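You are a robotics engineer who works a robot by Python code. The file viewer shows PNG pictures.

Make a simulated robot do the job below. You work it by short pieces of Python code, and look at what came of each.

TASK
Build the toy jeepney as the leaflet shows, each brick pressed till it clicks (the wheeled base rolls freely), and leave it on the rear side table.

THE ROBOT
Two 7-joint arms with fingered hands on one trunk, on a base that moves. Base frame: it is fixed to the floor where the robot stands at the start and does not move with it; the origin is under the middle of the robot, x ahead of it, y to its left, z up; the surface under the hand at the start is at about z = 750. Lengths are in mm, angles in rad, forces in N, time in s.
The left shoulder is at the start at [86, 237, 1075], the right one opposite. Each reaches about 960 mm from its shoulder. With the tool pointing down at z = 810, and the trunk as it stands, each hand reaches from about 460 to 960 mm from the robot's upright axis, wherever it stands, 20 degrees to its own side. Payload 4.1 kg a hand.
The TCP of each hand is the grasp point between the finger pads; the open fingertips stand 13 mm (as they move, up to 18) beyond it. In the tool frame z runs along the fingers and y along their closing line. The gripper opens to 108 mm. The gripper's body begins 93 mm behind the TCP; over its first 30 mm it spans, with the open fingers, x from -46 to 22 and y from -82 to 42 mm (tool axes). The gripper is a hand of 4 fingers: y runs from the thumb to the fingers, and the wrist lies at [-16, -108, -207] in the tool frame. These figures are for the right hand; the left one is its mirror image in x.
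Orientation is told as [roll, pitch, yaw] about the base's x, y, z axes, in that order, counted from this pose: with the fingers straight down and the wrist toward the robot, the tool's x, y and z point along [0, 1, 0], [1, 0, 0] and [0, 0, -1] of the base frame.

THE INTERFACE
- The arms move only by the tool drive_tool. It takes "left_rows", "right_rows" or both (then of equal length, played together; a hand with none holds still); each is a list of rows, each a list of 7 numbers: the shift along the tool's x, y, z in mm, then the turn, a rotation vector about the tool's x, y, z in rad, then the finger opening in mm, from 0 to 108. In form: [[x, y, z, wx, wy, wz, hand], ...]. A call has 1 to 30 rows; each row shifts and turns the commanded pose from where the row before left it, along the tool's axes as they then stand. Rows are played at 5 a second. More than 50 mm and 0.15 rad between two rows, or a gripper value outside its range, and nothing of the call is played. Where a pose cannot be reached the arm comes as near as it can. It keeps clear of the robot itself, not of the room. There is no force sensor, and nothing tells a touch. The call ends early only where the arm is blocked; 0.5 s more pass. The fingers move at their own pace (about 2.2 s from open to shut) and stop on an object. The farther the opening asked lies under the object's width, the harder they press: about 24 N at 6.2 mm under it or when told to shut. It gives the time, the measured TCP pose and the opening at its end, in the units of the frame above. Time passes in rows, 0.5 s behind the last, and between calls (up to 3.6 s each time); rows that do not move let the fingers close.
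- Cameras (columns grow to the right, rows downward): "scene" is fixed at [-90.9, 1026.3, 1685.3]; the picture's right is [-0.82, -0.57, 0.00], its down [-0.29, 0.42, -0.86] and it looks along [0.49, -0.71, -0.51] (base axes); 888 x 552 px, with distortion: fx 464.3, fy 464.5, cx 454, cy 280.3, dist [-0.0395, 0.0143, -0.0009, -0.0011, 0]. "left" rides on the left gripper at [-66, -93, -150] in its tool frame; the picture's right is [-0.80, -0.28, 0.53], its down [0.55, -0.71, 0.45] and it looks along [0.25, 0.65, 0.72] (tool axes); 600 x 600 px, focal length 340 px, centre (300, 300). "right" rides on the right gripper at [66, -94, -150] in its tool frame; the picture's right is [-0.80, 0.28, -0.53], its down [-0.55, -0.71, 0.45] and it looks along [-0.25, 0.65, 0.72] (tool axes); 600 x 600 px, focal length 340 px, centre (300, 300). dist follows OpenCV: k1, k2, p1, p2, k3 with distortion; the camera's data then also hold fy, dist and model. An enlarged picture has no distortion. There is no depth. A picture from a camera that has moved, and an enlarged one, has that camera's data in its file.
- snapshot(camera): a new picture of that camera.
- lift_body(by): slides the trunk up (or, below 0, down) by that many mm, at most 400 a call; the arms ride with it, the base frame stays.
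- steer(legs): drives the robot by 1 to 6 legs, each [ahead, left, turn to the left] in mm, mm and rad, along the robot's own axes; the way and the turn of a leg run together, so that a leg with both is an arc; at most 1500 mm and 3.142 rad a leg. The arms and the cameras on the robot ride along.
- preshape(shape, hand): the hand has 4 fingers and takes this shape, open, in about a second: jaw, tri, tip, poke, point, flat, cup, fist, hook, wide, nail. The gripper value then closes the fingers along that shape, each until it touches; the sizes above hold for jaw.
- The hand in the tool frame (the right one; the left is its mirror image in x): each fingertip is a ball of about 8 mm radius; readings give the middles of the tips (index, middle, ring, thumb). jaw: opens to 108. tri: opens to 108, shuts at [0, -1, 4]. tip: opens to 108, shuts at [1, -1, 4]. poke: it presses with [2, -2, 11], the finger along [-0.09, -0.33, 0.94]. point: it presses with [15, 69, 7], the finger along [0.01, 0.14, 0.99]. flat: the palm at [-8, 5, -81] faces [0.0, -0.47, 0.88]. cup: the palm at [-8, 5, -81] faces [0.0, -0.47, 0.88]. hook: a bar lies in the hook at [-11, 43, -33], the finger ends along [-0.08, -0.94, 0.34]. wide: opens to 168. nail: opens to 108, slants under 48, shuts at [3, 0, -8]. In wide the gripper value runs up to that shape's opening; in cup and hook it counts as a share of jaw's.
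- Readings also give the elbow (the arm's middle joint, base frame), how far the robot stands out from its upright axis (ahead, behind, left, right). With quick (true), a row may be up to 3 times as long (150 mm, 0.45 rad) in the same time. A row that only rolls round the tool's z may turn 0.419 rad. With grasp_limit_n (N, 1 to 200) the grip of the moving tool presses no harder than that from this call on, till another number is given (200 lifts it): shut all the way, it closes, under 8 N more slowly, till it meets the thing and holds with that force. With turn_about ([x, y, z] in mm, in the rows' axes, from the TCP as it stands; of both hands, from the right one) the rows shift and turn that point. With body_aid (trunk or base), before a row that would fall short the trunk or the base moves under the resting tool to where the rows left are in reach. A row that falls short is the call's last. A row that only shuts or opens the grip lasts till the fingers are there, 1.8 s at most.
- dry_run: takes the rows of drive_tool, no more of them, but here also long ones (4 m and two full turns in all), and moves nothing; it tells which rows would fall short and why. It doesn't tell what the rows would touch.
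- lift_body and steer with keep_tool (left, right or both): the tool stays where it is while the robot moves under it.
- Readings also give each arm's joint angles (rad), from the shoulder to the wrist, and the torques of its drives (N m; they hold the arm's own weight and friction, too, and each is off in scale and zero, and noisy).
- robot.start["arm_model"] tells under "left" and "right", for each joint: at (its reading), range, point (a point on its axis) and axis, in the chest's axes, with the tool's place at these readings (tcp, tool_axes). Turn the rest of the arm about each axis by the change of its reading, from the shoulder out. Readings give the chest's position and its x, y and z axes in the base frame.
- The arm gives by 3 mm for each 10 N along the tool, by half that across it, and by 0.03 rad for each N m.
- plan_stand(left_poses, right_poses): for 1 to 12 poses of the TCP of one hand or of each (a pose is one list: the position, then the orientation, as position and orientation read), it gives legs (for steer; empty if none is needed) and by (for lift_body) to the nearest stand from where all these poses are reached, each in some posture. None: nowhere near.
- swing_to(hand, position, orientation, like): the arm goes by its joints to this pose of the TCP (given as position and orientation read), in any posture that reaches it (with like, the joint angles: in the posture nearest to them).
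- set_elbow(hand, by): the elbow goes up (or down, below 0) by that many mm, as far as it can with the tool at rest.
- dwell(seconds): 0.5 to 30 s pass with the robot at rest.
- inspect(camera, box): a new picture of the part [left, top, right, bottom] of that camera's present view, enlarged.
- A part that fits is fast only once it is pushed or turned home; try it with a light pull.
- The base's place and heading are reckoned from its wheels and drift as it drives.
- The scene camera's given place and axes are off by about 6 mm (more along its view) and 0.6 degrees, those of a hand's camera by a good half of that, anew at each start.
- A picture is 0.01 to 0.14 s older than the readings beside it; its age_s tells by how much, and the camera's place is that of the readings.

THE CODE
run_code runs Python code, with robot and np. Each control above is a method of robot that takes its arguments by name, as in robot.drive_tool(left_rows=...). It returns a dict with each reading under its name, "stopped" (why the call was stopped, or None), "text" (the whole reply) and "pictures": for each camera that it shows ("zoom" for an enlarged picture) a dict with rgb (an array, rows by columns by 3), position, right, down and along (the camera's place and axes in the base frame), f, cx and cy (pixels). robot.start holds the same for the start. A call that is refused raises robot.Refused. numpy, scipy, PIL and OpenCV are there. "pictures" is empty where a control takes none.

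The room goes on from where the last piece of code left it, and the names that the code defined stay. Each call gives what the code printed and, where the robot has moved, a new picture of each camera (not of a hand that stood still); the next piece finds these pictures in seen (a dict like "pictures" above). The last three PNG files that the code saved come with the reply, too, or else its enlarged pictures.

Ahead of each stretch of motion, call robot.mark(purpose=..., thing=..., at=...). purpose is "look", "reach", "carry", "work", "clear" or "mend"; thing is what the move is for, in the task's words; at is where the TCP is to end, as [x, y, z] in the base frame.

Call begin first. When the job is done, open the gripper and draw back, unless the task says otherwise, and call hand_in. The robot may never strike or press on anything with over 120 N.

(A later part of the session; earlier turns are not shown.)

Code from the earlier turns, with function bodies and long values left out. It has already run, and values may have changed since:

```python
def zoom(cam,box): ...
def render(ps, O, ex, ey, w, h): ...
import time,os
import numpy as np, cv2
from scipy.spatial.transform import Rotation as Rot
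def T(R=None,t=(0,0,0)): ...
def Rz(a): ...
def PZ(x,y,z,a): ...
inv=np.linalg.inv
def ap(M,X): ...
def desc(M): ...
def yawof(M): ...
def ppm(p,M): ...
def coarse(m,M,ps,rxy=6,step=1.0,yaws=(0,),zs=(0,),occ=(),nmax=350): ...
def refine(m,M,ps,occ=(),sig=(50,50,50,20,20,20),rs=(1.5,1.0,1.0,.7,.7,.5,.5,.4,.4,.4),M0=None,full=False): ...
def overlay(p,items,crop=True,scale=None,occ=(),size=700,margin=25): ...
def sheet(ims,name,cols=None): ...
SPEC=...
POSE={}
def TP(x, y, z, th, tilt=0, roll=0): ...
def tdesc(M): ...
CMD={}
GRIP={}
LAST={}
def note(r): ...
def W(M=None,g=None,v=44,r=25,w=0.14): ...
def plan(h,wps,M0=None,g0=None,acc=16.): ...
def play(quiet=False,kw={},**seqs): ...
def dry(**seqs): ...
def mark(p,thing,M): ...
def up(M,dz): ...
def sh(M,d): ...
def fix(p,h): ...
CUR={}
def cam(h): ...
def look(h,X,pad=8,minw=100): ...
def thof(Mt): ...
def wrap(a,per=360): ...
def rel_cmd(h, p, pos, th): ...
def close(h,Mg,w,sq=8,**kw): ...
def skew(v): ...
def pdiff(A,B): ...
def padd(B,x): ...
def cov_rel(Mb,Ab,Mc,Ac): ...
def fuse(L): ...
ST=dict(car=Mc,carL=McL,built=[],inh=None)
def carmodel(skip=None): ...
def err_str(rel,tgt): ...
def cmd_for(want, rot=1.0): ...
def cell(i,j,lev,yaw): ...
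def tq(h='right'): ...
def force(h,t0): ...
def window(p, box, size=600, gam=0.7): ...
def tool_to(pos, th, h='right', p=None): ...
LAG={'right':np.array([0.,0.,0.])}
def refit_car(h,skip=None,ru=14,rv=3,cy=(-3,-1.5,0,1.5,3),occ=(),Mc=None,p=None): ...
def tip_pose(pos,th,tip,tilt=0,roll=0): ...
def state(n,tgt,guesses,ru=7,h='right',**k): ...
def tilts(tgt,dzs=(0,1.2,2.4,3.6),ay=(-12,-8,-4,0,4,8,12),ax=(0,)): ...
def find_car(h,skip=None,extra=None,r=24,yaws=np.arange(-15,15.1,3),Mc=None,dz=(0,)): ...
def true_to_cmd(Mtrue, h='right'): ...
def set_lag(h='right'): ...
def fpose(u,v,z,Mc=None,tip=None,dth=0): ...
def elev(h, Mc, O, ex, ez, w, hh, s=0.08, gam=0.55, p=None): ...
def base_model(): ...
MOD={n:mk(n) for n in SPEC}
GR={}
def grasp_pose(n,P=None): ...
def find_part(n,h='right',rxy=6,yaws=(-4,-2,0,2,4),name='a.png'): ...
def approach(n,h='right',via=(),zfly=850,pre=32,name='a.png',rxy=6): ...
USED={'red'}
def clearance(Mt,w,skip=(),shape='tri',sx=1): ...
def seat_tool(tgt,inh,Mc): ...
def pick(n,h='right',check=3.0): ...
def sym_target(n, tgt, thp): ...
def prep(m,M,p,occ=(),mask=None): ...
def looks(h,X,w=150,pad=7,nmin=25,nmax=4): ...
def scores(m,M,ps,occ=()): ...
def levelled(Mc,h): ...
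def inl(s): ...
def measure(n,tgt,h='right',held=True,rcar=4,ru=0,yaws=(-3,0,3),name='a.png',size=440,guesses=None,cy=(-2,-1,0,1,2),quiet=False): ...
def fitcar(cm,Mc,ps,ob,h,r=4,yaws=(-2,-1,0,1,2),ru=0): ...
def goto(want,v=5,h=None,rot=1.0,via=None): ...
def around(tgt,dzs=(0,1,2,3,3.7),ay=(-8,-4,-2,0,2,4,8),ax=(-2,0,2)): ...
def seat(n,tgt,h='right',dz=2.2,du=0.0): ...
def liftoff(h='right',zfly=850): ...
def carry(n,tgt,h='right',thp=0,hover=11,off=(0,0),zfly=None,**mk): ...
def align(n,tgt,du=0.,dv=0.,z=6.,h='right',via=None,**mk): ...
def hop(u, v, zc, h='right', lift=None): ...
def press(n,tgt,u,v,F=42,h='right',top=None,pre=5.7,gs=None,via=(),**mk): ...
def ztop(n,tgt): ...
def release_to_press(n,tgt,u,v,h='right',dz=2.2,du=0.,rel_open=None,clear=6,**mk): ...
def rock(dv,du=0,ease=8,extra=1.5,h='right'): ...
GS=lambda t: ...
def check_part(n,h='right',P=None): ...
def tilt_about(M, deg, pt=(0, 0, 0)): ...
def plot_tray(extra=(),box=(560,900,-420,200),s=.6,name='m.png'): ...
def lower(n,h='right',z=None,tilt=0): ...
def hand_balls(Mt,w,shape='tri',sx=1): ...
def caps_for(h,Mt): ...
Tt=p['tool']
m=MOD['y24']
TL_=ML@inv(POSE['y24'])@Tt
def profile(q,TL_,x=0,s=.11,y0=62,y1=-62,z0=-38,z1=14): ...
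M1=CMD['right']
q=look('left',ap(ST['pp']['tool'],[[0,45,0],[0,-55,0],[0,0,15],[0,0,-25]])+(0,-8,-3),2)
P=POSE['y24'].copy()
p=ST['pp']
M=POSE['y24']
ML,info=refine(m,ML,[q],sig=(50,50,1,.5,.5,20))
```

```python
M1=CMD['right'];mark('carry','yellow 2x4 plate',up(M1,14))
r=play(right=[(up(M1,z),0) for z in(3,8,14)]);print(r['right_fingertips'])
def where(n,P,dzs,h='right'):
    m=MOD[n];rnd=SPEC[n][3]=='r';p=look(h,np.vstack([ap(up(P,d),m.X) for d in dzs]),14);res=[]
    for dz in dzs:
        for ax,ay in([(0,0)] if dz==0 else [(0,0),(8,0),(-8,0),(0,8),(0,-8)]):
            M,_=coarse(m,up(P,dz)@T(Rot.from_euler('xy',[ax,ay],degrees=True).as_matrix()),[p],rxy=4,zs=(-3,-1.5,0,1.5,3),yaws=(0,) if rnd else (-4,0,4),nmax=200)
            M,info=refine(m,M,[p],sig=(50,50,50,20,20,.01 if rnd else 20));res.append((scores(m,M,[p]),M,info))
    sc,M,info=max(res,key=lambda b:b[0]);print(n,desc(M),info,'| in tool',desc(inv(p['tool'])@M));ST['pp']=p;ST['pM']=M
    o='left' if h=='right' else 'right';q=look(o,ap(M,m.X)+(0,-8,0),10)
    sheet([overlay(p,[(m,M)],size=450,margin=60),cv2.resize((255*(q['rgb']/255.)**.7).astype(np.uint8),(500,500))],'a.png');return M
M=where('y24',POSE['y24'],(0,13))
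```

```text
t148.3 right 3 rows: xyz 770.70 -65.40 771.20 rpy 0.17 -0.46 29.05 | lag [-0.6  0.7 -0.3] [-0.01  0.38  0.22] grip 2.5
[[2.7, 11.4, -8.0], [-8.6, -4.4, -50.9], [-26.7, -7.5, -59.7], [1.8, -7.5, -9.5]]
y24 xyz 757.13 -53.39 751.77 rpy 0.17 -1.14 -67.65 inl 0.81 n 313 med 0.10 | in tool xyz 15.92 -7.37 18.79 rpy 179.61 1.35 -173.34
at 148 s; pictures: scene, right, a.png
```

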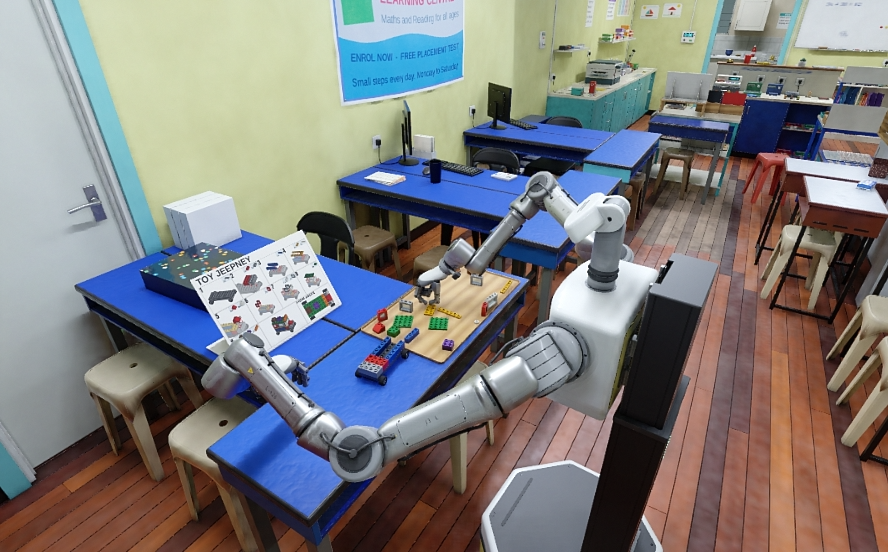

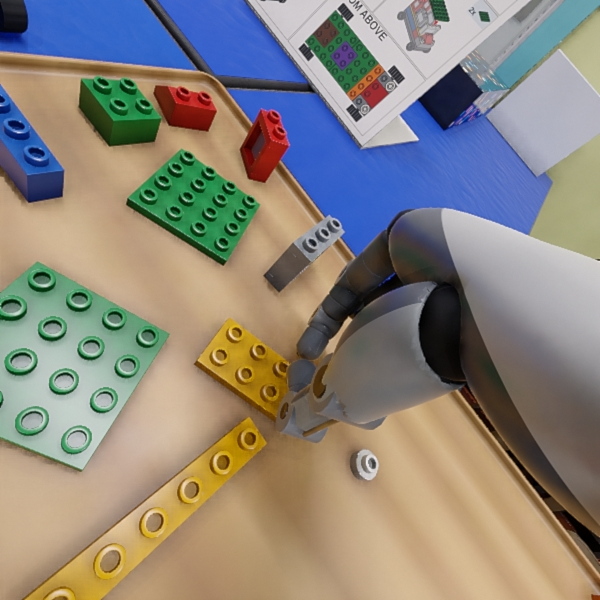

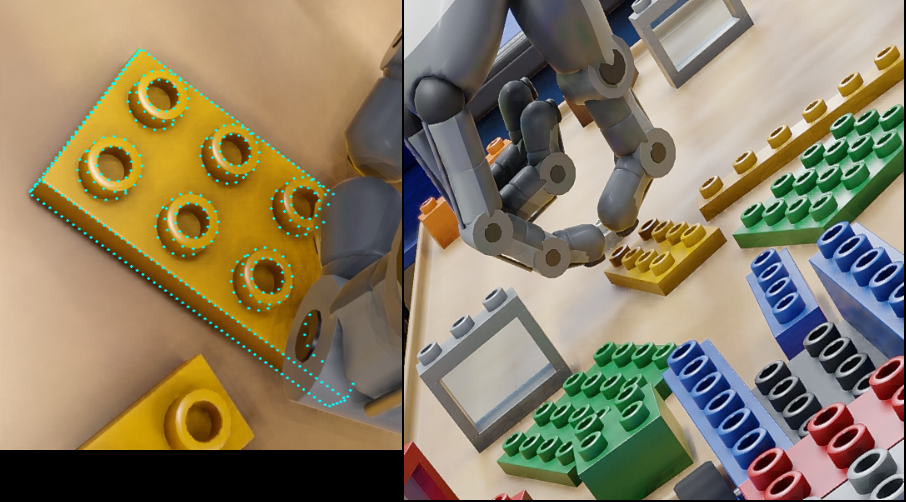

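```python
POSE['y24']=PZ(757.5,-53.4,752,-67.6)
GR['yA']=dict(name='yellow 1x6 plate',th=90,z=0.0,w=15.6,open=26,shape='nail',off=(0,0))
print(clearance(grasp_pose('yA'),26,('yA',),'nail'))
Mg=grasp_pose('yA');mark('reach','yellow 1x6 plate',Mg)
s=plan('right',[W(up(CMD['right'],22),12,r=10,v=16),W(up(Mg,40),26,r=10),W(up(Mg,20),26,v=12)]);print(len(s),dry(right=s).split('\n')[0])
r=play(right=s);print(r['right_fingertips'])
q=find_part('yA',rxy=5,name='p.png')
if q>.7:
    M=lower('yA',tilt=1.0)
```

```text
[('gA', -1.0)]
12 every row is in reach
t151.2 right 12 rows: xyz 686.70 -77.90 770.90 rpy 0.17 0.11 90.64 | lag [-0.7  0.5  0.1] [-0.12  0.17  0.11] grip 24.5
[[2.2, 20.0, -6.6], [-8.6, -4.4, -50.9], [-27.1, -8.3, -58.6], [0.4, -19.9, -9.3]]
yA xyz 689.25 -75.02 753.03 rpy 0.14 0.08 0.79 inl 0.68 n 230 med 0.11 moved [1.9 3.4 2.2]
at 151 s; pictures: scene, right, p.png
```

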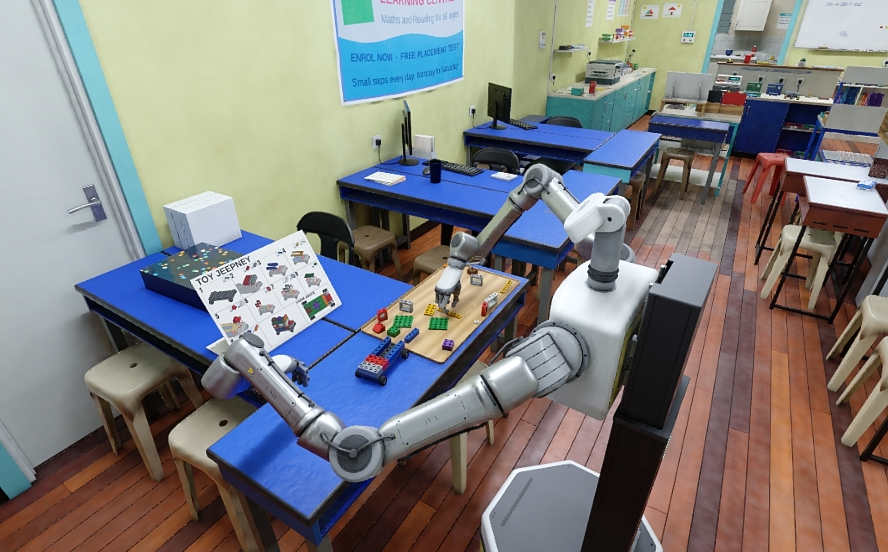

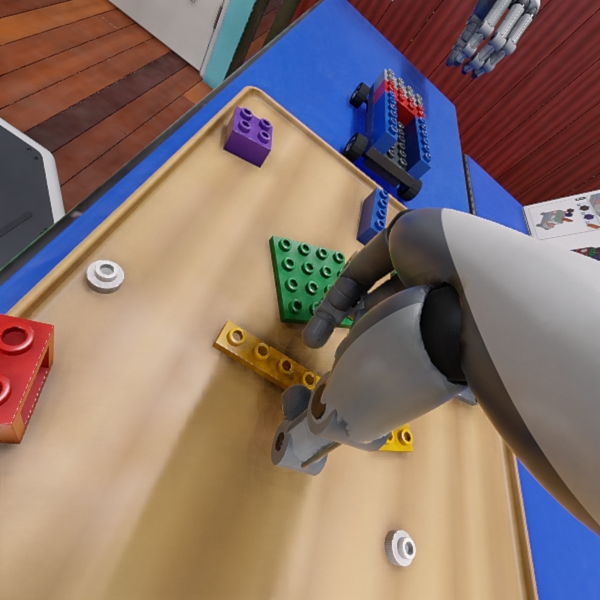

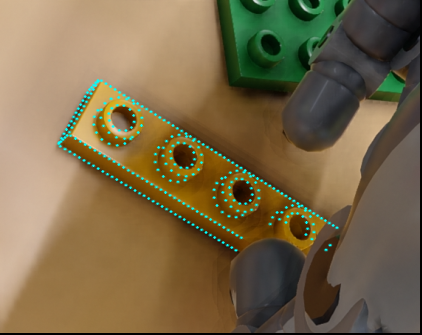

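```python
GR['yA'].update(off=(0,-1.0),open=24)
M=lower('yA',tilt=1.0)
M1=CMD['right']
r=play(right=[(M1,0)]*3,kw=dict(grasp_limit_n=5));print(force('right',ST['t0']))
M=check_part('yA')
sheet([zoom('scene',[380,265,528,357])['rgb'][100:420,250:600]],'b.png')
```

```text
t152.4 right 4 rows: xyz 688.80 -76.30 754.40 rpy -0.06 -0.86 90.47 | lag [0.2 1.8 1.7] [-0.14 -0.06 -0.25] grip 23.6
force [2.8 3.3 4.6]
in tool xyz -0.19 0.51 2.74 rpy 179.38 -0.04 179.79 inl 0.90 n 233 med 0.08 | z 752.1 tips [[2.2, 20.0, -6.6], [-8.6, -4.4, -50.9], [-27.1, -8.3, -58.6], [0.1, -20.4, -8.7]]
t153.5 right 3 rows: xyz 689.30 -77.30 754.80 rpy 0.06 -0.86 90.47 | lag [0.7 0.8 2.1] [-0.14  0.06 -0.25] grip 8.1
[2.8 2.9 7.3]
in tool xyz -0.32 -0.02 3.31 rpy 179.83 0.15 176.77 inl 0.89 n 197 med 0.08 | z 752.4 tips [[3.1, 12.3, -7.4], [-8.6, -4.4, -50.9], [-26.0, -7.7, -59.8], [0.4, -12.6, -8.1]]
at 154 s; pictures: scene, right, a.png, b.png
```

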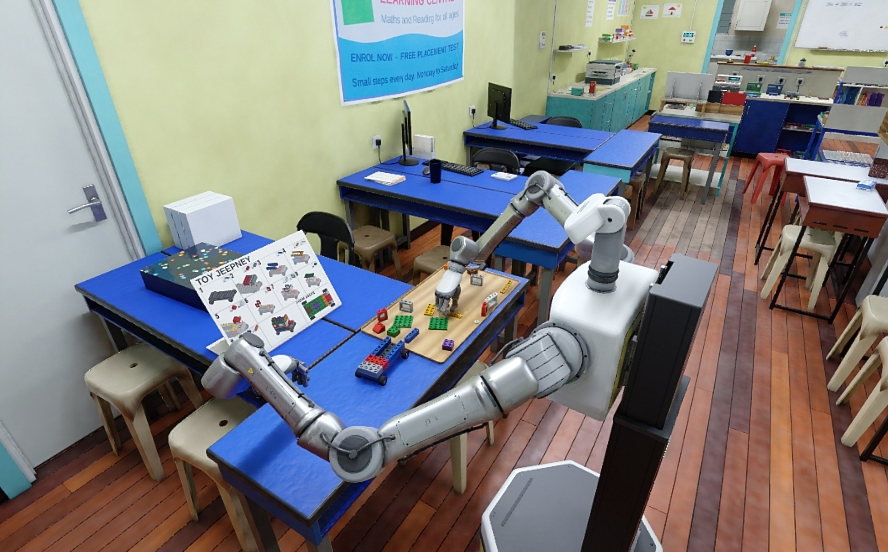

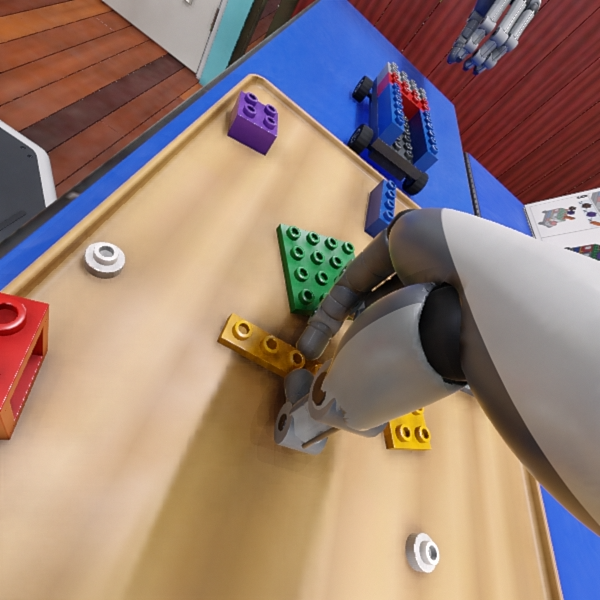

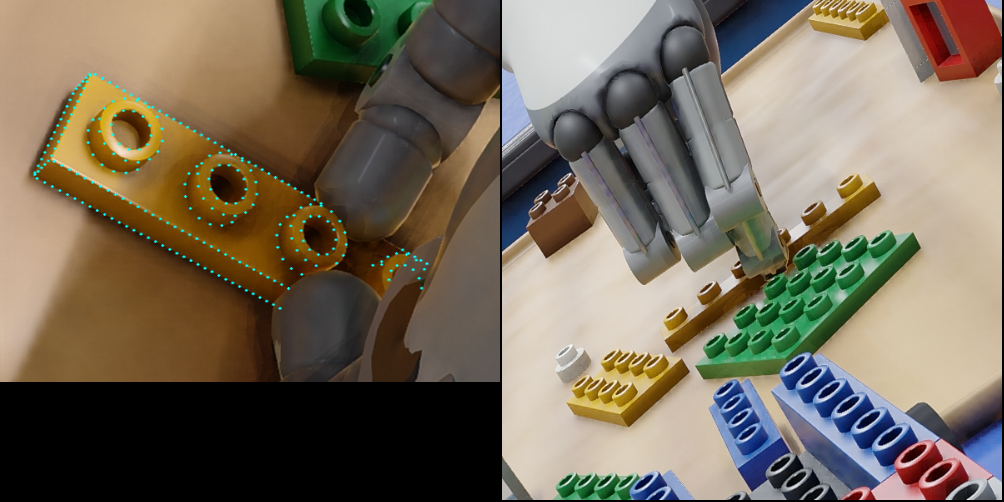

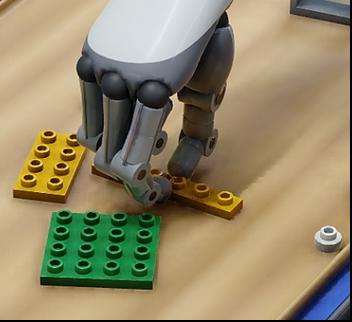

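```python
M1=CMD['right'];mark('carry','yellow 1x6 plate',up(M1,24))
r=play(right=[(up(M1,z),0) for z in(8,16,24)]);print(r['right_fingertips'])
M=where('yA',ST['pM'],(0,20))
```

```text
t154.6 right 3 rows: xyz 689.80 -76.60 776.00 rpy 0.06 -0.80 90.58 | lag [ 1.2  1.5 -0.7] [-0.2   0.06 -0.13] grip 0.2
[[2.8, 6.5, -9.6], [-8.3, -3.1, -60.4], [-26.9, -6.2, -68.6], [2.5, -6.0, -9.1]]
yA xyz 685.90 -68.08 766.41 rpy 8.81 4.25 10.52 inl 0.87 n 198 med 0.06 | in tool xyz 2.85 6.36 9.23 rpy -171.99 -4.32 170.23
at 155 s; pictures: scene, right, a.png
```

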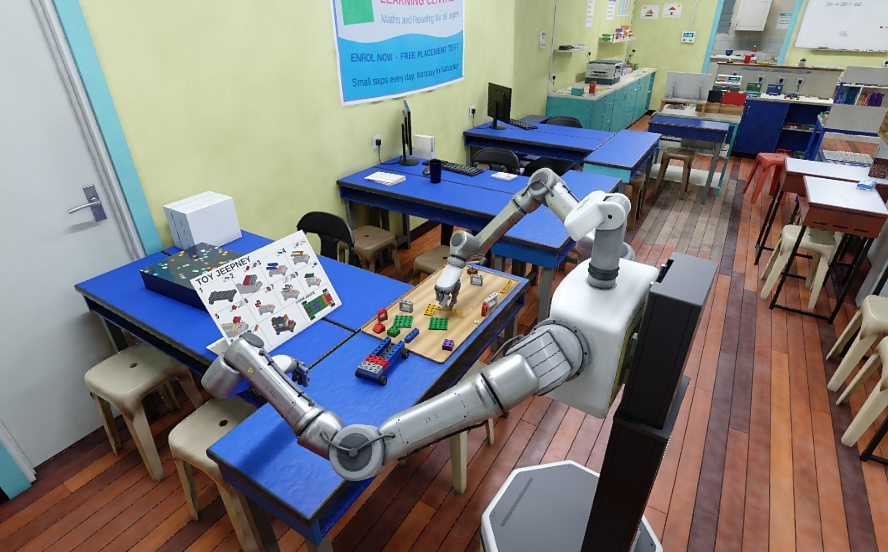

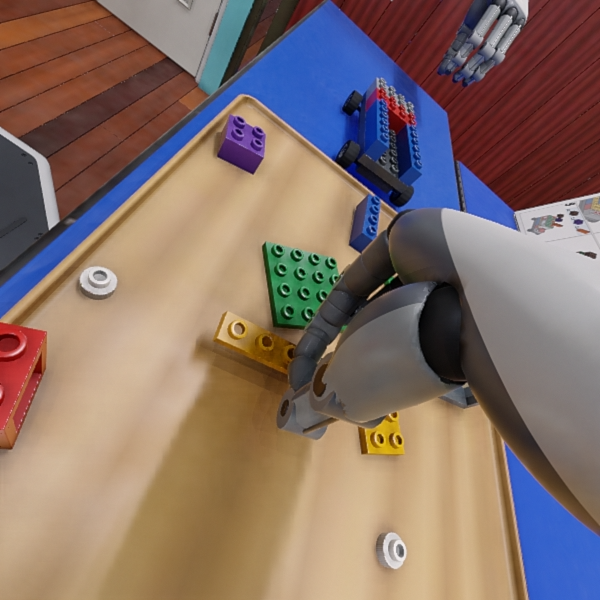

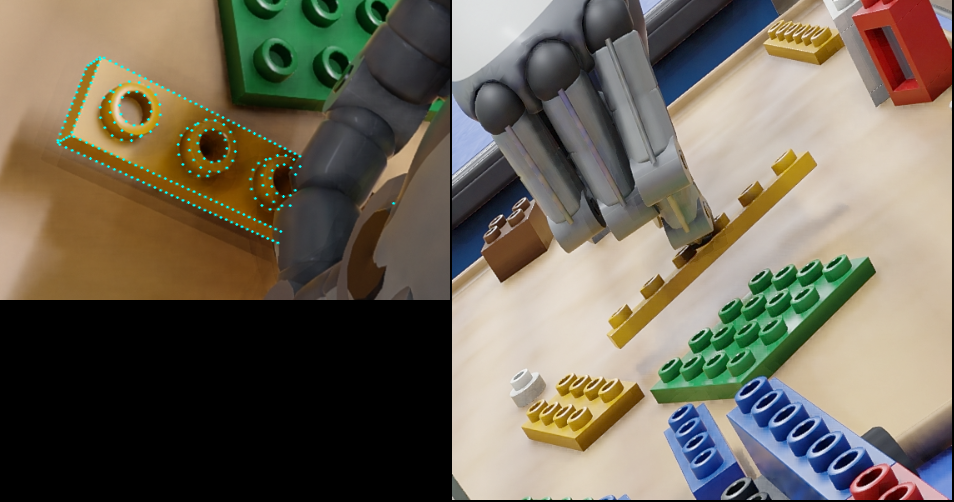

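```python
CUR.clear();r=robot.snapshot(camera='right');print(r['text'][:200])
M=where('yA',PZ(687,-70,752,8),(0,14))
sheet([zoom('scene',[380,265,528,357])['rgb'][100:420,250:600]],'b.png')
```

```text
taken
yA xyz 685.92 -68.12 766.48 rpy 8.60 4.19 10.49 inl 0.88 n 198 med 0.06 | in tool xyz 2.83 6.32 9.16 rpy -172.20 -4.26 170.26
at 155 s; pictures: a.png, b.png
```

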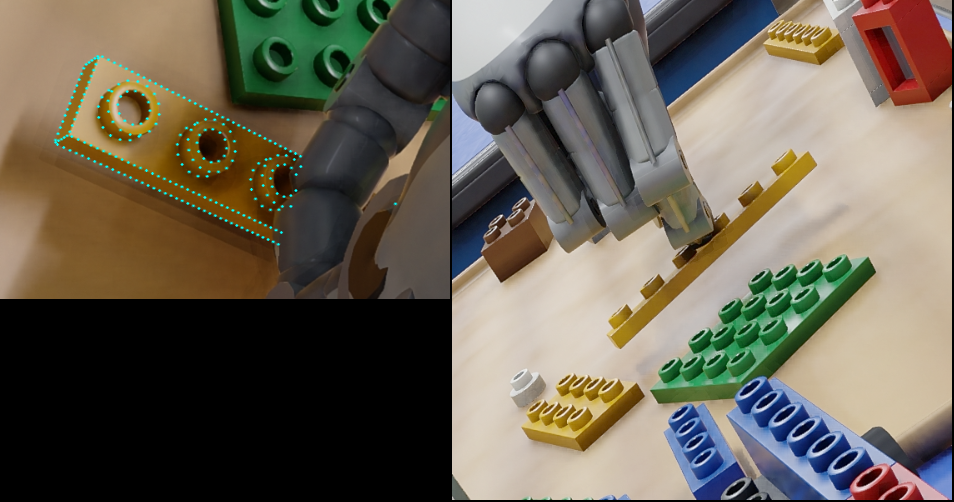

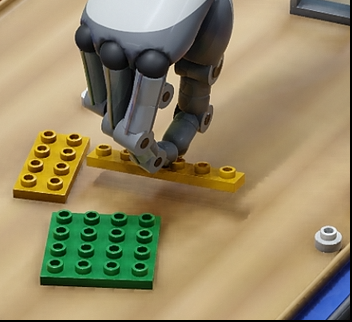

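```python
p=ST['pp'];Mp=ST['pM'];tips=np.array(LAST['right_fingertips'])[[0,3]]
print(np.round(ap(inv(Mp)@p['tool'],tips),1))
print('nail fronts',np.round(ap(inv(Mp)@p['tool'],tips+np.array([[0,-3.5,9],[0,4.3,9]])),1))
q=look('left',ap(Mp,[[-15,0,5],[15,0,5]])+(0,-8,0),2)
a=q['rgb'][150:450,150:450];ps=zoom('scene',[380,265,528,357])['rgb'][215:315,350:450]
sheet([cv2.resize((255*(a/255.)**.6).astype(np.uint8),(700,700),interpolation=cv2.INTER_CUBIC),cv2.resize((255*(ps/255.)**.7).astype(np.uint8),(700,700),interpolation=cv2.INTER_CUBIC)],'a.png')
```

```text
[[-1.3  2.7 18.5]
 [-3.1 -9.6 19.6]]
nail fronts [[-1.3 -1.9 10.1]
 [-1.7 -6.6 10.2]]
at 155 s; pictures: a.png
```

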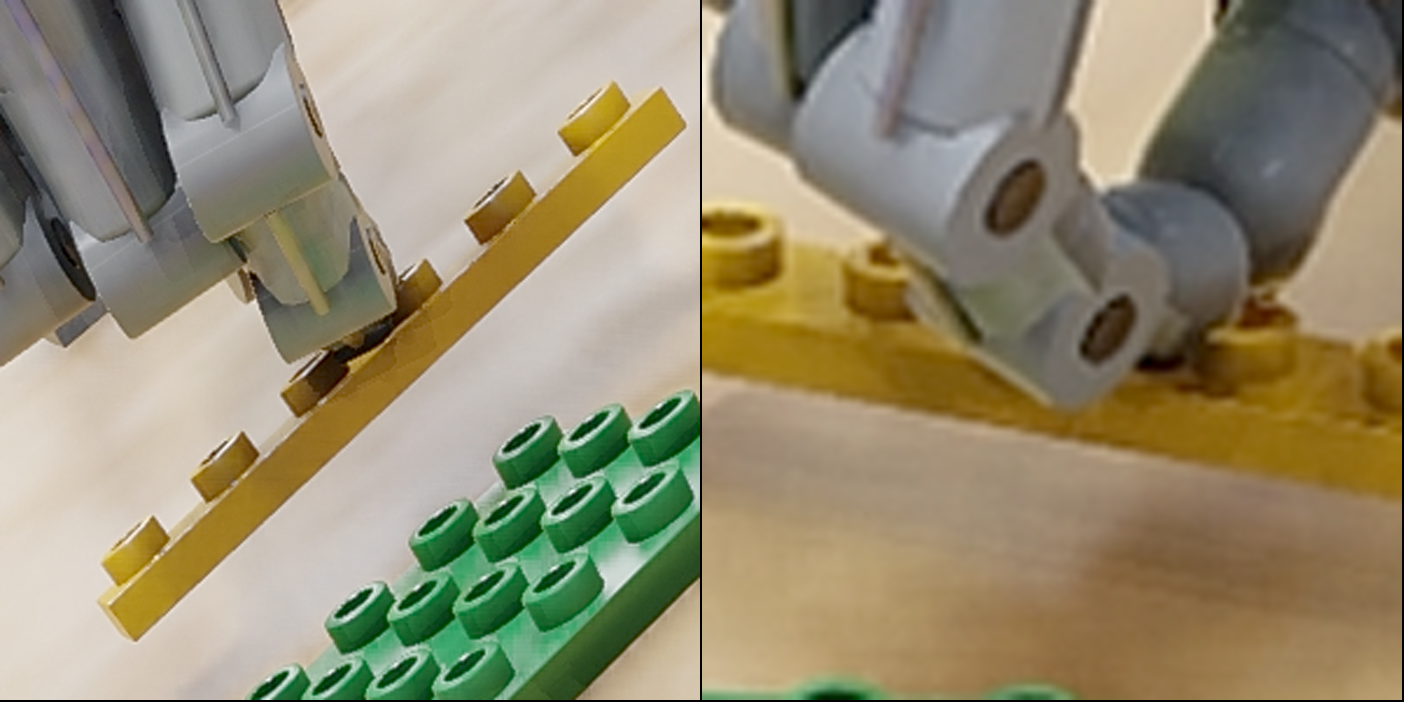

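```python
ST['inh']=inv(p['tool'])@Mp;USED.add('yA')
tgt=sym_target('yA',cell(2.5,0,3,0),0);ST['tgt']=tgt
Mh=seat_tool(sh(tgt,(-2,0,14)),ST['inh'],ST['car']);print(tdesc(Mh))
M0=CMD['right'];mid=padd(M0,pdiff(Mh,M0)*.55);mid[2,3]=Mh[2,3]+6
s=plan('right',[W(up(M0,14),v=10,r=8),W(mid,v=24,r=40,w=.11),W(up(Mh,6),v=22,r=5,w=.11),W(Mh,v=6)],acc=7)
print(len(s),dry(right=s).split('\n')[0])
mark('carry','yellow 1x6 plate',Mh)
r=play(right=s);rel=measure('yA',tgt);set_lag()
```

```text
xyz 716.82 235.45 823.18 rpy -5.52 6.97 0.56
20 every row is in reach
t159.4 right 20 rows: xyz 716.90 236.50 824.20 rpy -5.67 6.88 0.80 | lag [0.1 1.  1. ] [-0.15 -0.09  0.26] grip 0.2
 r: du -0.94 dv -1.81 dz 1.09 | rot -1.56 -3.19 4.47 [0.67 n 218; car 0.78 n 267]
 l: du -1.45 dv -0.53 dz -0.75 | rot 0.28 -3.17 4.39 [0.45 n 364; car 0.87 n 154]
=> du -0.94 dv -1.81 dz 1.09 | rot -1.56 -3.19 4.47  (sd [0.74 0.5  1.28])  car 691.1 264.6 781.3 yaw 100.2
   in hand xyz 3.86 8.56 22.42 rpy -171.92 -7.11 165.73
at 159 s; pictures: scene, right, a.png
```

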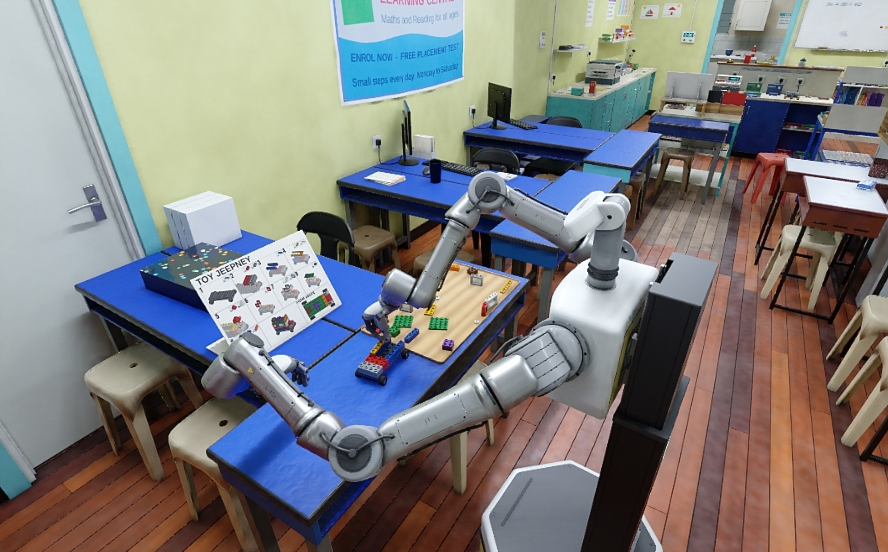

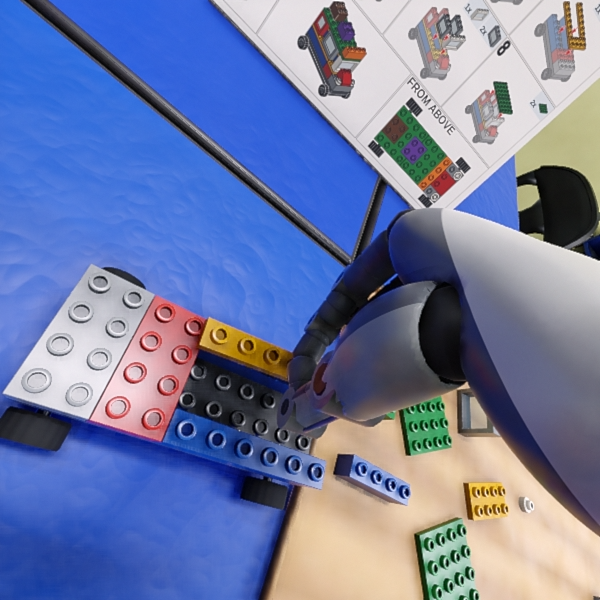

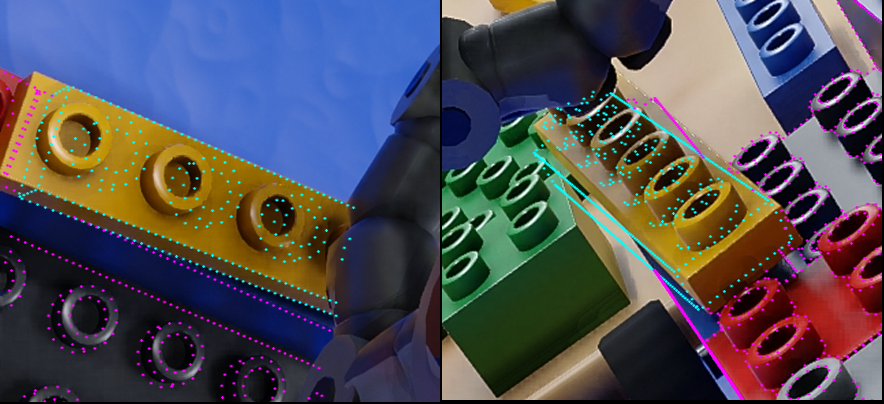

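```python
def search(n,tgt,dus=(-8,-4,0,4,8),dvs=(-4,0,4),dzs=(4,8,12,16),axs=(-12,0,12),ays=(-8,-4,0,4,8),azs=(-6,-3,0,3,6),ntop=6,size=520):
    m=MOD[n];cm=carmodel(n);MC={'right':ST['car'],'left':ST['carL']};PB={}
    for k in MC:
        PB[k]=look(k,np.vstack([ap(MC[k]@sh(tgt,d),m.X) for d in[(min(dus),min(dvs),min(dzs)),(max(dus),max(dvs),max(dzs))]]),10)
    # both cameras in the car's frame
    def incar(p,Mc):
        q=dict(p);X=inv(Mc);q.update(position=ap(X,p['position']),right=X[:3,:3]@p['right'],down=X[:3,:3]@p['down'],along=X[:3,:3]@p['along']);q['caps']=[(ap(X,c),r) for c,r in p['caps']];return q
    ps=[incar(PB[k],MC[k]) for k in MC];ps[1]['caps']=ps[1]['caps']+ps[0]['caps'];ps[0]['caps']=ps[1]['caps'];res=[]
    rxy=max(max(np.abs(dus)),max(np.abs(dvs)))
    for ax in axs:
        for ay in ays:
            for az in azs:
                M=T(Rot.from_euler('xyz',[ax,ay,az],degrees=True).as_matrix()@tgt[:3,:3],tgt[:3,3]+(0,0,np.mean(dzs)))
                M,sc=coarse(m,M,ps,rxy=rxy,step=1.5,zs=np.arange(min(dzs),max(dzs)+.1,1.5)-np.mean(dzs),nmax=70);res.append((sc,M))
    res.sort(key=lambda b:-b[0]);out=[]
    for sc,M in res[:ntop]:
        M,info=refine(m,M,ps,occ=cm.occ,rs=(2,2,1.5,1.5,1,1,.7,.7,.5,.5,.4,.4));out.append((scores(m,M,ps,cm.occ),M,info))
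    out.sort(key=lambda b:-b[0]);print([round(o[0],2) for o in out]);sc,M,info=out[0];print('=>',err_str(M,tgt),info)
    ST['rel']=M;ST['err']=pdiff(M,tgt)
    sheet([overlay(p,[(m,M),(cm,np.eye(4))],crop=[0],size=size,margin=int(14*ppm(p,M))) for p in ps],'a.png');return M
t=time.time();rel=search('yA',tgt,axs=(-8,0,8),ays=(-8,-4,0,4),azs=(-3,0,3,6),dzs=(3,18));print(time.time()-t)
print('in tool',desc(inv(ST['tool'])@ST['car']@rel))
```

```text
[np.float64(0.65), np.float64(0.65), np.float64(0.65), np.float64(0.65), np.float64(0.59), np.float64(0.55)]
=> du 4.28 dv -0.17 dz 4.31 | rot -0.66 -0.08 3.37 inl 0.91 n 587 med 0.09
6.170736312866211
in tool xyz 8.45 5.80 19.00 rpy -173.05 -4.19 167.21
at 159 s; pictures: a.png
```

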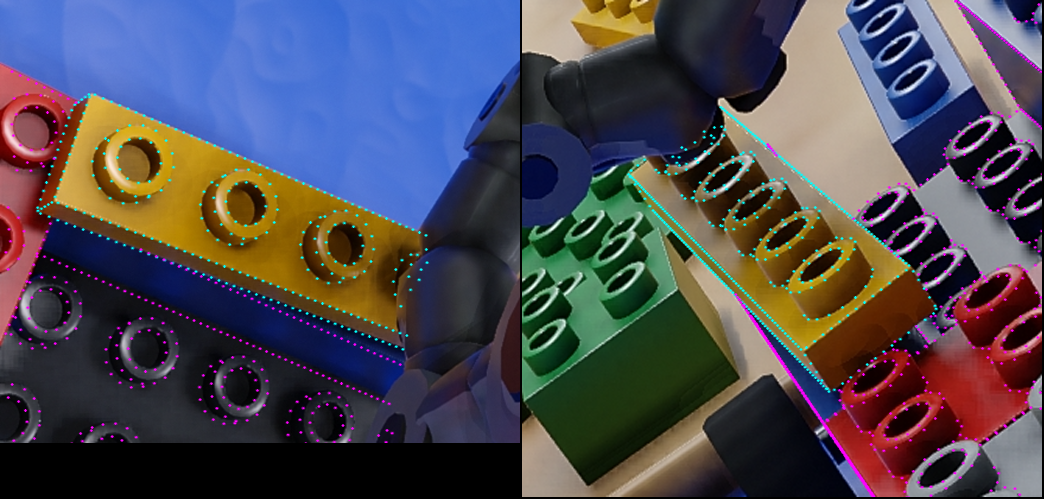

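```python
Mc=ST['car'];Pw=PZ(*Mc[:3,3],yawof(Mc))@rel;th=yawof(Pw);th=10+wrap(th-10,90)
Mg=true_to_cmd(TP(*(Pw[:3,3]+(0,0,7.2)),th));print(tdesc(Mg),LAG)
mark('mend','yellow 1x6 plate',Mg)
r=play(right=plan('right',[W(up(CMD['right'],8),v=8,r=3),W(up(Mg,38),v=14)]),quiet=True)
r=note(robot.preshape(shape='tri',hand='right'))
GRIP['right']=105
r=play(right=[(up(Mg,38),28)]+plan('right',[W(up(Mg,17),28,v=10)],g0=28),kw=dict(grasp_limit_n=6))
rel=measure('yA',tgt,held=False,guesses=[rel]);set_lag()
```

```text
xyz 719.37 241.90 810.87 rpy 0.00 0.00 13.61 {'right': array([ 0.41930027, -0.25915012,  1.0939355 ])}
t164.3 right 4 rows: xyz 720.50 243.90 827.30 rpy -0.17 0.17 13.64 | lag [ 1.1  2.  -0.6] [-0.21  0.13  0.03] grip 26.4
 r: du 4.40 dv 0.28 dz 4.19 | rot 1.62 -0.01 3.18 [0.89 n 236; car 0.90 n 259]
 l: du 3.55 dv -0.11 dz 3.93 | rot -1.40 -0.12 3.43 [0.90 n 372; car 0.87 n 159]
=> du 4.42 dv 0.02 dz 4.16 | rot 0.01 -0.19 3.37  (sd [0.11 0.08 0.11])  car 691.9 265.3 781.0 yaw 100.3
   tips [[-16.0, -45.6, 43.4], [-33.5, -45.9, 42.5], [-28.4, -1.4, 42.3]]
at 164 s; pictures: scene, right, a.png
```

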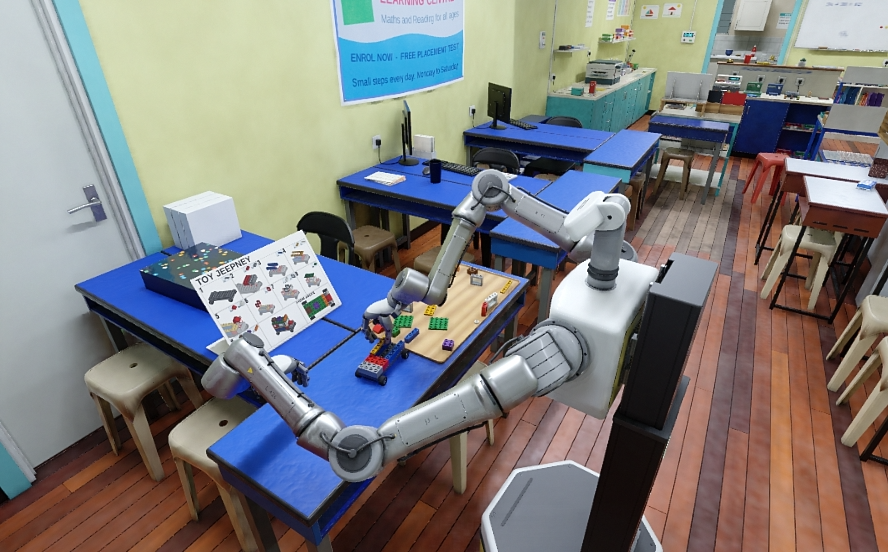

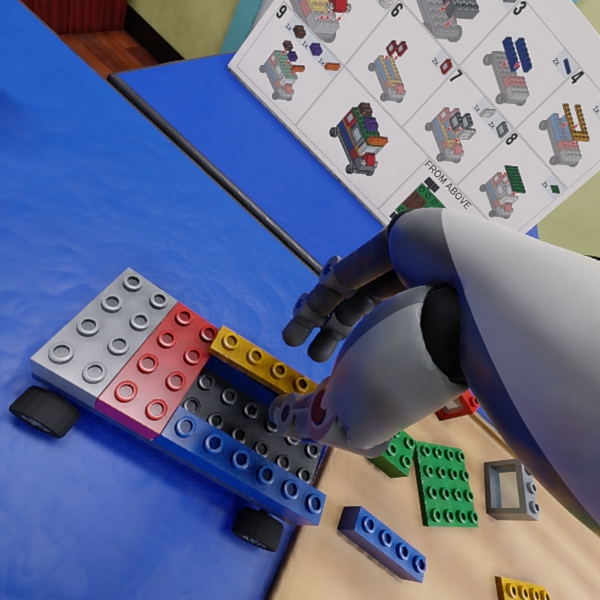

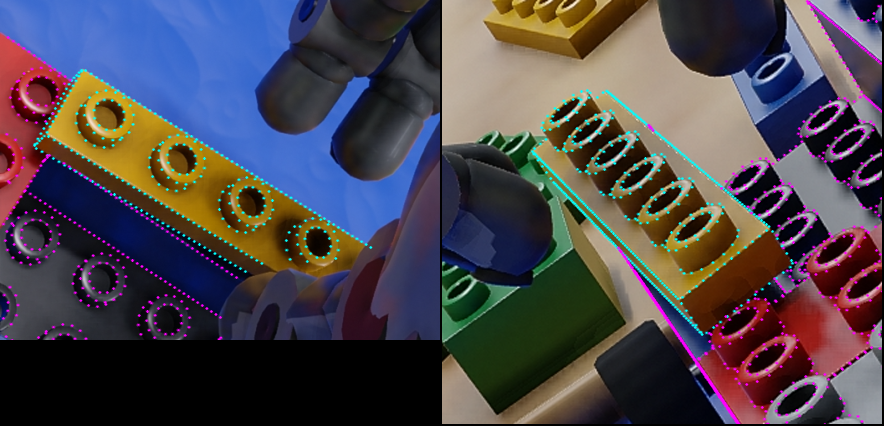

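```python
import inspect as _i
import os
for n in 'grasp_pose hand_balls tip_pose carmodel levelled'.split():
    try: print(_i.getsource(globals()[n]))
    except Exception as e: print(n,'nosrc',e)
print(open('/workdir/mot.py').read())
rel=measure('yA',tgt,held=False,guesses=[ST['rel']],size=600)
print(LAST['right_fingertips'])
from PIL import Image
Image.fromarray(robot.snapshot(camera='right')['pictures']['right']['rgb']).save('r.png')
Image.fromarray(robot.snapshot(camera='left')['pictures']['left']['rgb']).save('l.png')
```

```text
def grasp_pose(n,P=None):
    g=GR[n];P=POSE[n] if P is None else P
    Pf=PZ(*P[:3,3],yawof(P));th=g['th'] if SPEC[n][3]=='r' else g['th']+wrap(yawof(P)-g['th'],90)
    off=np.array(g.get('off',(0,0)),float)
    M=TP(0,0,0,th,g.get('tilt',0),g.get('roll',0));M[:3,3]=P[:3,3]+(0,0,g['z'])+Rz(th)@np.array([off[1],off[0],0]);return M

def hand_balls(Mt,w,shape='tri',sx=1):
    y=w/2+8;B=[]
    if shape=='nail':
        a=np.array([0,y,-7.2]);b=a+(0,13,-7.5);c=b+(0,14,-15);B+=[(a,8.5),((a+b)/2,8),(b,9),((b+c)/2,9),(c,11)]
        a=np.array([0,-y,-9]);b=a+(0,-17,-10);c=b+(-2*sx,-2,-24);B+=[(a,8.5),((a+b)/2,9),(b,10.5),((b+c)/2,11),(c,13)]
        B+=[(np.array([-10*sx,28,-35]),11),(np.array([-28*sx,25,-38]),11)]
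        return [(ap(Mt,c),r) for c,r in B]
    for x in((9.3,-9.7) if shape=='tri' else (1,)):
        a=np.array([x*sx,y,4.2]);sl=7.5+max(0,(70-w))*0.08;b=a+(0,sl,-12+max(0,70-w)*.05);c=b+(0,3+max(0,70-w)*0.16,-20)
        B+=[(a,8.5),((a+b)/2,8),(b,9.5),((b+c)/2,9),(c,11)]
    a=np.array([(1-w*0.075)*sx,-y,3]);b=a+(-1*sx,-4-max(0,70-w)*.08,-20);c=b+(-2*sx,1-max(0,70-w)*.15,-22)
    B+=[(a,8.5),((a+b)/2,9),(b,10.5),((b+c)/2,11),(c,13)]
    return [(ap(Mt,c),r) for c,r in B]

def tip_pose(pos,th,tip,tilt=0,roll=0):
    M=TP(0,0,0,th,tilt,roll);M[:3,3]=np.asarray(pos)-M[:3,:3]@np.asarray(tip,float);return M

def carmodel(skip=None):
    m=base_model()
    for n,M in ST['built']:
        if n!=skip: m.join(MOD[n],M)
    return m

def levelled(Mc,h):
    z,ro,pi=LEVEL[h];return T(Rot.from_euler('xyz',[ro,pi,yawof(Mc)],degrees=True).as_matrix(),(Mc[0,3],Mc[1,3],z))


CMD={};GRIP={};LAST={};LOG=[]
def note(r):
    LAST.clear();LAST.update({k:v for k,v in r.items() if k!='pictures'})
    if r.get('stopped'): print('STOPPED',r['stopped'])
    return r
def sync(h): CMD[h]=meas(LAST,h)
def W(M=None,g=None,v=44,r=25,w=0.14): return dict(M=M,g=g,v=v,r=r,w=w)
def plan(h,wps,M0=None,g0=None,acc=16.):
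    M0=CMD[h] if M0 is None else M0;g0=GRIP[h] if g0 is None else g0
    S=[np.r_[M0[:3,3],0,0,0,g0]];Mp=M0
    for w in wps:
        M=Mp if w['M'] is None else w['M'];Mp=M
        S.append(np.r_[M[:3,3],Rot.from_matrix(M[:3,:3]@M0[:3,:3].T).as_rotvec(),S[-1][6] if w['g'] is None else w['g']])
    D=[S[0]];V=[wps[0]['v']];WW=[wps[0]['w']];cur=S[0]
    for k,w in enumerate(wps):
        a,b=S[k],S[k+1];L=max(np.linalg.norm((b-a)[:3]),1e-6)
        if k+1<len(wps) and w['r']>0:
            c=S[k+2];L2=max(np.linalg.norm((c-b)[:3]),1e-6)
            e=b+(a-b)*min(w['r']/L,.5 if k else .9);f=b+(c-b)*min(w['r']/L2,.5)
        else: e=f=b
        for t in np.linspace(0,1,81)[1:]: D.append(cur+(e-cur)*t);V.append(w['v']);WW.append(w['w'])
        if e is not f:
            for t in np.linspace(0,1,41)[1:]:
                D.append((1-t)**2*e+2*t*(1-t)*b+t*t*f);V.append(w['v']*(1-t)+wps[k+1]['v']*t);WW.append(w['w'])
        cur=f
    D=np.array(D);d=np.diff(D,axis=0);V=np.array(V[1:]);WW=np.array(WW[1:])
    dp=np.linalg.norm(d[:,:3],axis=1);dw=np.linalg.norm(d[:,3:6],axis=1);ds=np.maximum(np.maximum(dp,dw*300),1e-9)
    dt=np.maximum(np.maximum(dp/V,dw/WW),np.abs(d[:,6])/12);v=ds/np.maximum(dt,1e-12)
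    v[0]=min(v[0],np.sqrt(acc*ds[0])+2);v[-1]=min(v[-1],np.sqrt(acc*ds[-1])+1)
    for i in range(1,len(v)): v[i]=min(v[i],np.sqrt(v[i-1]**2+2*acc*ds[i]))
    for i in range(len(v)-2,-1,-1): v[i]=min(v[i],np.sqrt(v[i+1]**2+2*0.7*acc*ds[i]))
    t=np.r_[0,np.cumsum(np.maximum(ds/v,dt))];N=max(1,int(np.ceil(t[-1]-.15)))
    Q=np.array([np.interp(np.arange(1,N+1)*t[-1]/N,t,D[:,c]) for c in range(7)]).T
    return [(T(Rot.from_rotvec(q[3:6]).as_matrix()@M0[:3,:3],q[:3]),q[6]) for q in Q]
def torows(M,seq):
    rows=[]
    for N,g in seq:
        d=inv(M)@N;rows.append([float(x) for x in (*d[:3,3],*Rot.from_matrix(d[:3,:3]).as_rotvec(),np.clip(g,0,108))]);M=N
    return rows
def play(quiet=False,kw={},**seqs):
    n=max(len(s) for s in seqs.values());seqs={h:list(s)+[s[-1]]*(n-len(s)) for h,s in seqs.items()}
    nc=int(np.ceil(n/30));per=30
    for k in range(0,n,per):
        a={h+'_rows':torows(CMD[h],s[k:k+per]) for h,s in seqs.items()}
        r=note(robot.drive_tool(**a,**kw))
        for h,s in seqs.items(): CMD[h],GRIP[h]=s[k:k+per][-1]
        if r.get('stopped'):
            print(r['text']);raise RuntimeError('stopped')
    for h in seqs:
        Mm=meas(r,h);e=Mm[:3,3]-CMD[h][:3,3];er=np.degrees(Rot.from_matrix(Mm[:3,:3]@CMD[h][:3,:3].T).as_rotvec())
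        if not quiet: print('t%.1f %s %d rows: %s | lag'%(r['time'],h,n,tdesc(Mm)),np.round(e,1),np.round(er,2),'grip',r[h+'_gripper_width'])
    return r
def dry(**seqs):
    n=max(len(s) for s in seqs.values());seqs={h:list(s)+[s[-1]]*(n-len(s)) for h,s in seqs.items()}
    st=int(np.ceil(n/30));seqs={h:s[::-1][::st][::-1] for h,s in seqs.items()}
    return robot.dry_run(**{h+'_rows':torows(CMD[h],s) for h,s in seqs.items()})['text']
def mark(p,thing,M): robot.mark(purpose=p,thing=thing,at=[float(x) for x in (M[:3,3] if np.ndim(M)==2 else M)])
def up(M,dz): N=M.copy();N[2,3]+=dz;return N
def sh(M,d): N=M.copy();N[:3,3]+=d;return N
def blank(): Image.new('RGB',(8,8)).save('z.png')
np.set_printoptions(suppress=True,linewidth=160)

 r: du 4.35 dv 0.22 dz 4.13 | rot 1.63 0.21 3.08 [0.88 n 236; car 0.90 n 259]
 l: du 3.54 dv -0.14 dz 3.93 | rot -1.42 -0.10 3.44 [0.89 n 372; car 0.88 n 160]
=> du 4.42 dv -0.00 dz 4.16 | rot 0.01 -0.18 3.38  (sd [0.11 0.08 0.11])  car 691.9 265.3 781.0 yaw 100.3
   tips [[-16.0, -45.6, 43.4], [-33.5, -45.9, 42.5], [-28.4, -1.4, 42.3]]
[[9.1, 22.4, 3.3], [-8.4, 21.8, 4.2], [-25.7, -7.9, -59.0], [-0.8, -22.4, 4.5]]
at 164 s; pictures: a.png, r.png, l.png
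```

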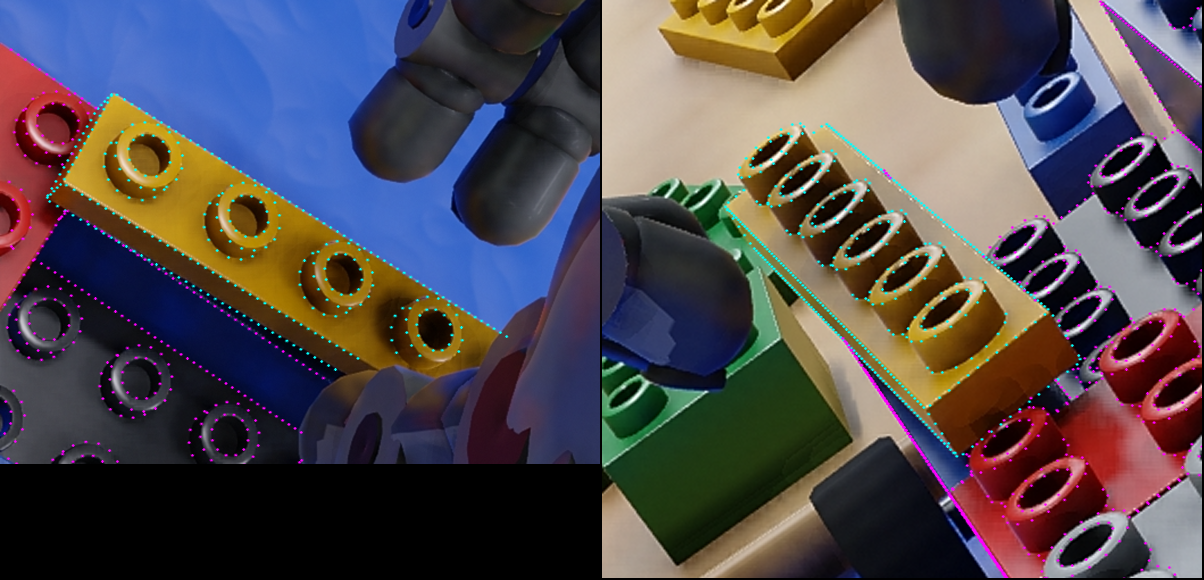

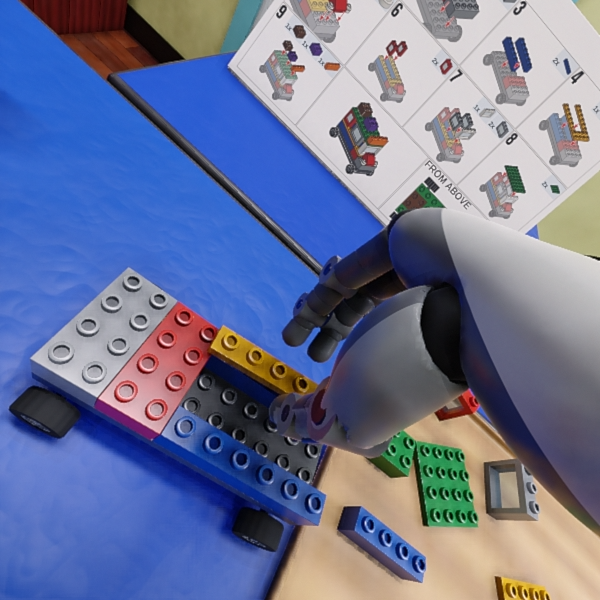

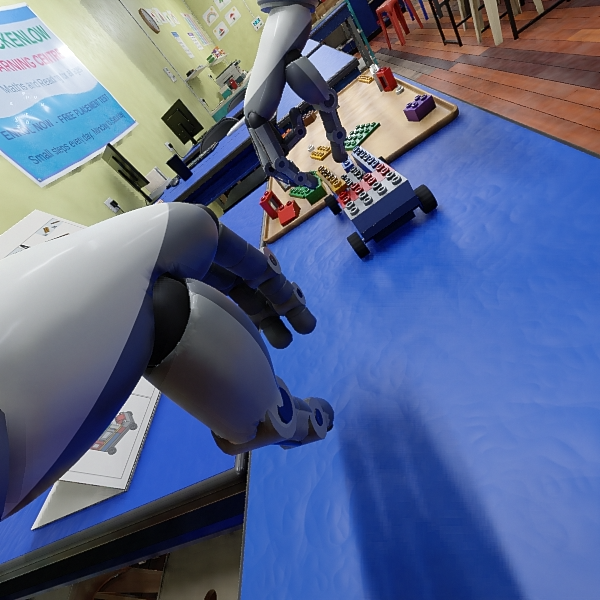

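```python
P=ST['Mc']@ST['rel'];th=13.6+wrap(yawof(P)-13.6,90);print(th)
Mg=TP(P[0,3],P[1,3],P[2,3]+7.2,th)
Mgc=rel_cmd('right',cam('right'),Mg[:3,3],th)
GR['yA'].update(w=15.6,shape='tri',z=7.2)
mark('mend','yellow 1x6 plate',Mgc)
s=plan('right',[W(Mgc,24,v=8)])
r=play(right=s+[(Mgc,18),(Mgc,9),(Mgc,9),(Mgc,9)],kw=dict(grasp_limit_n=7))
print(LAST['right_fingertips'])
ST['inh']=inv(cam('right')['tool'])@P
rel=measure('yA',tgt,held=False,guesses=[ST['rel']],size=600)
```

```text
13.726879615138847
t166.9 right 7 rows: xyz 720.00 240.60 809.70 rpy -0.29 0.23 13.98 | lag [ 0.2 -0.1 -2. ] [-0.33  0.15  0.18] grip 14.0
[[9.2, 14.3, 3.8], [-9.2, 14.2, 4.4], [-27.2, -8.0, -66.0], [-0.5, -13.8, 2.9]]
 r: du 4.27 dv 1.70 dz 4.66 | rot 1.62 0.84 3.99 [0.93 n 212; car 0.89 n 228]
 l: du 2.39 dv 1.69 dz 4.12 | rot 0.57 0.07 4.48 [0.86 n 311; car 0.87 n 151]
=> du 4.44 dv 1.72 dz 4.79 | rot 1.08 -0.01 4.45  (sd [0.12 0.09 0.12])  car 691.9 265.1 781.8 yaw 100.3
   tips [[-18.1, -36.8, 25.0], [-36.5, -37.9, 24.4], [-29.6, -9.4, 26.0]]
at 167 s; pictures: scene, right, a.png
```

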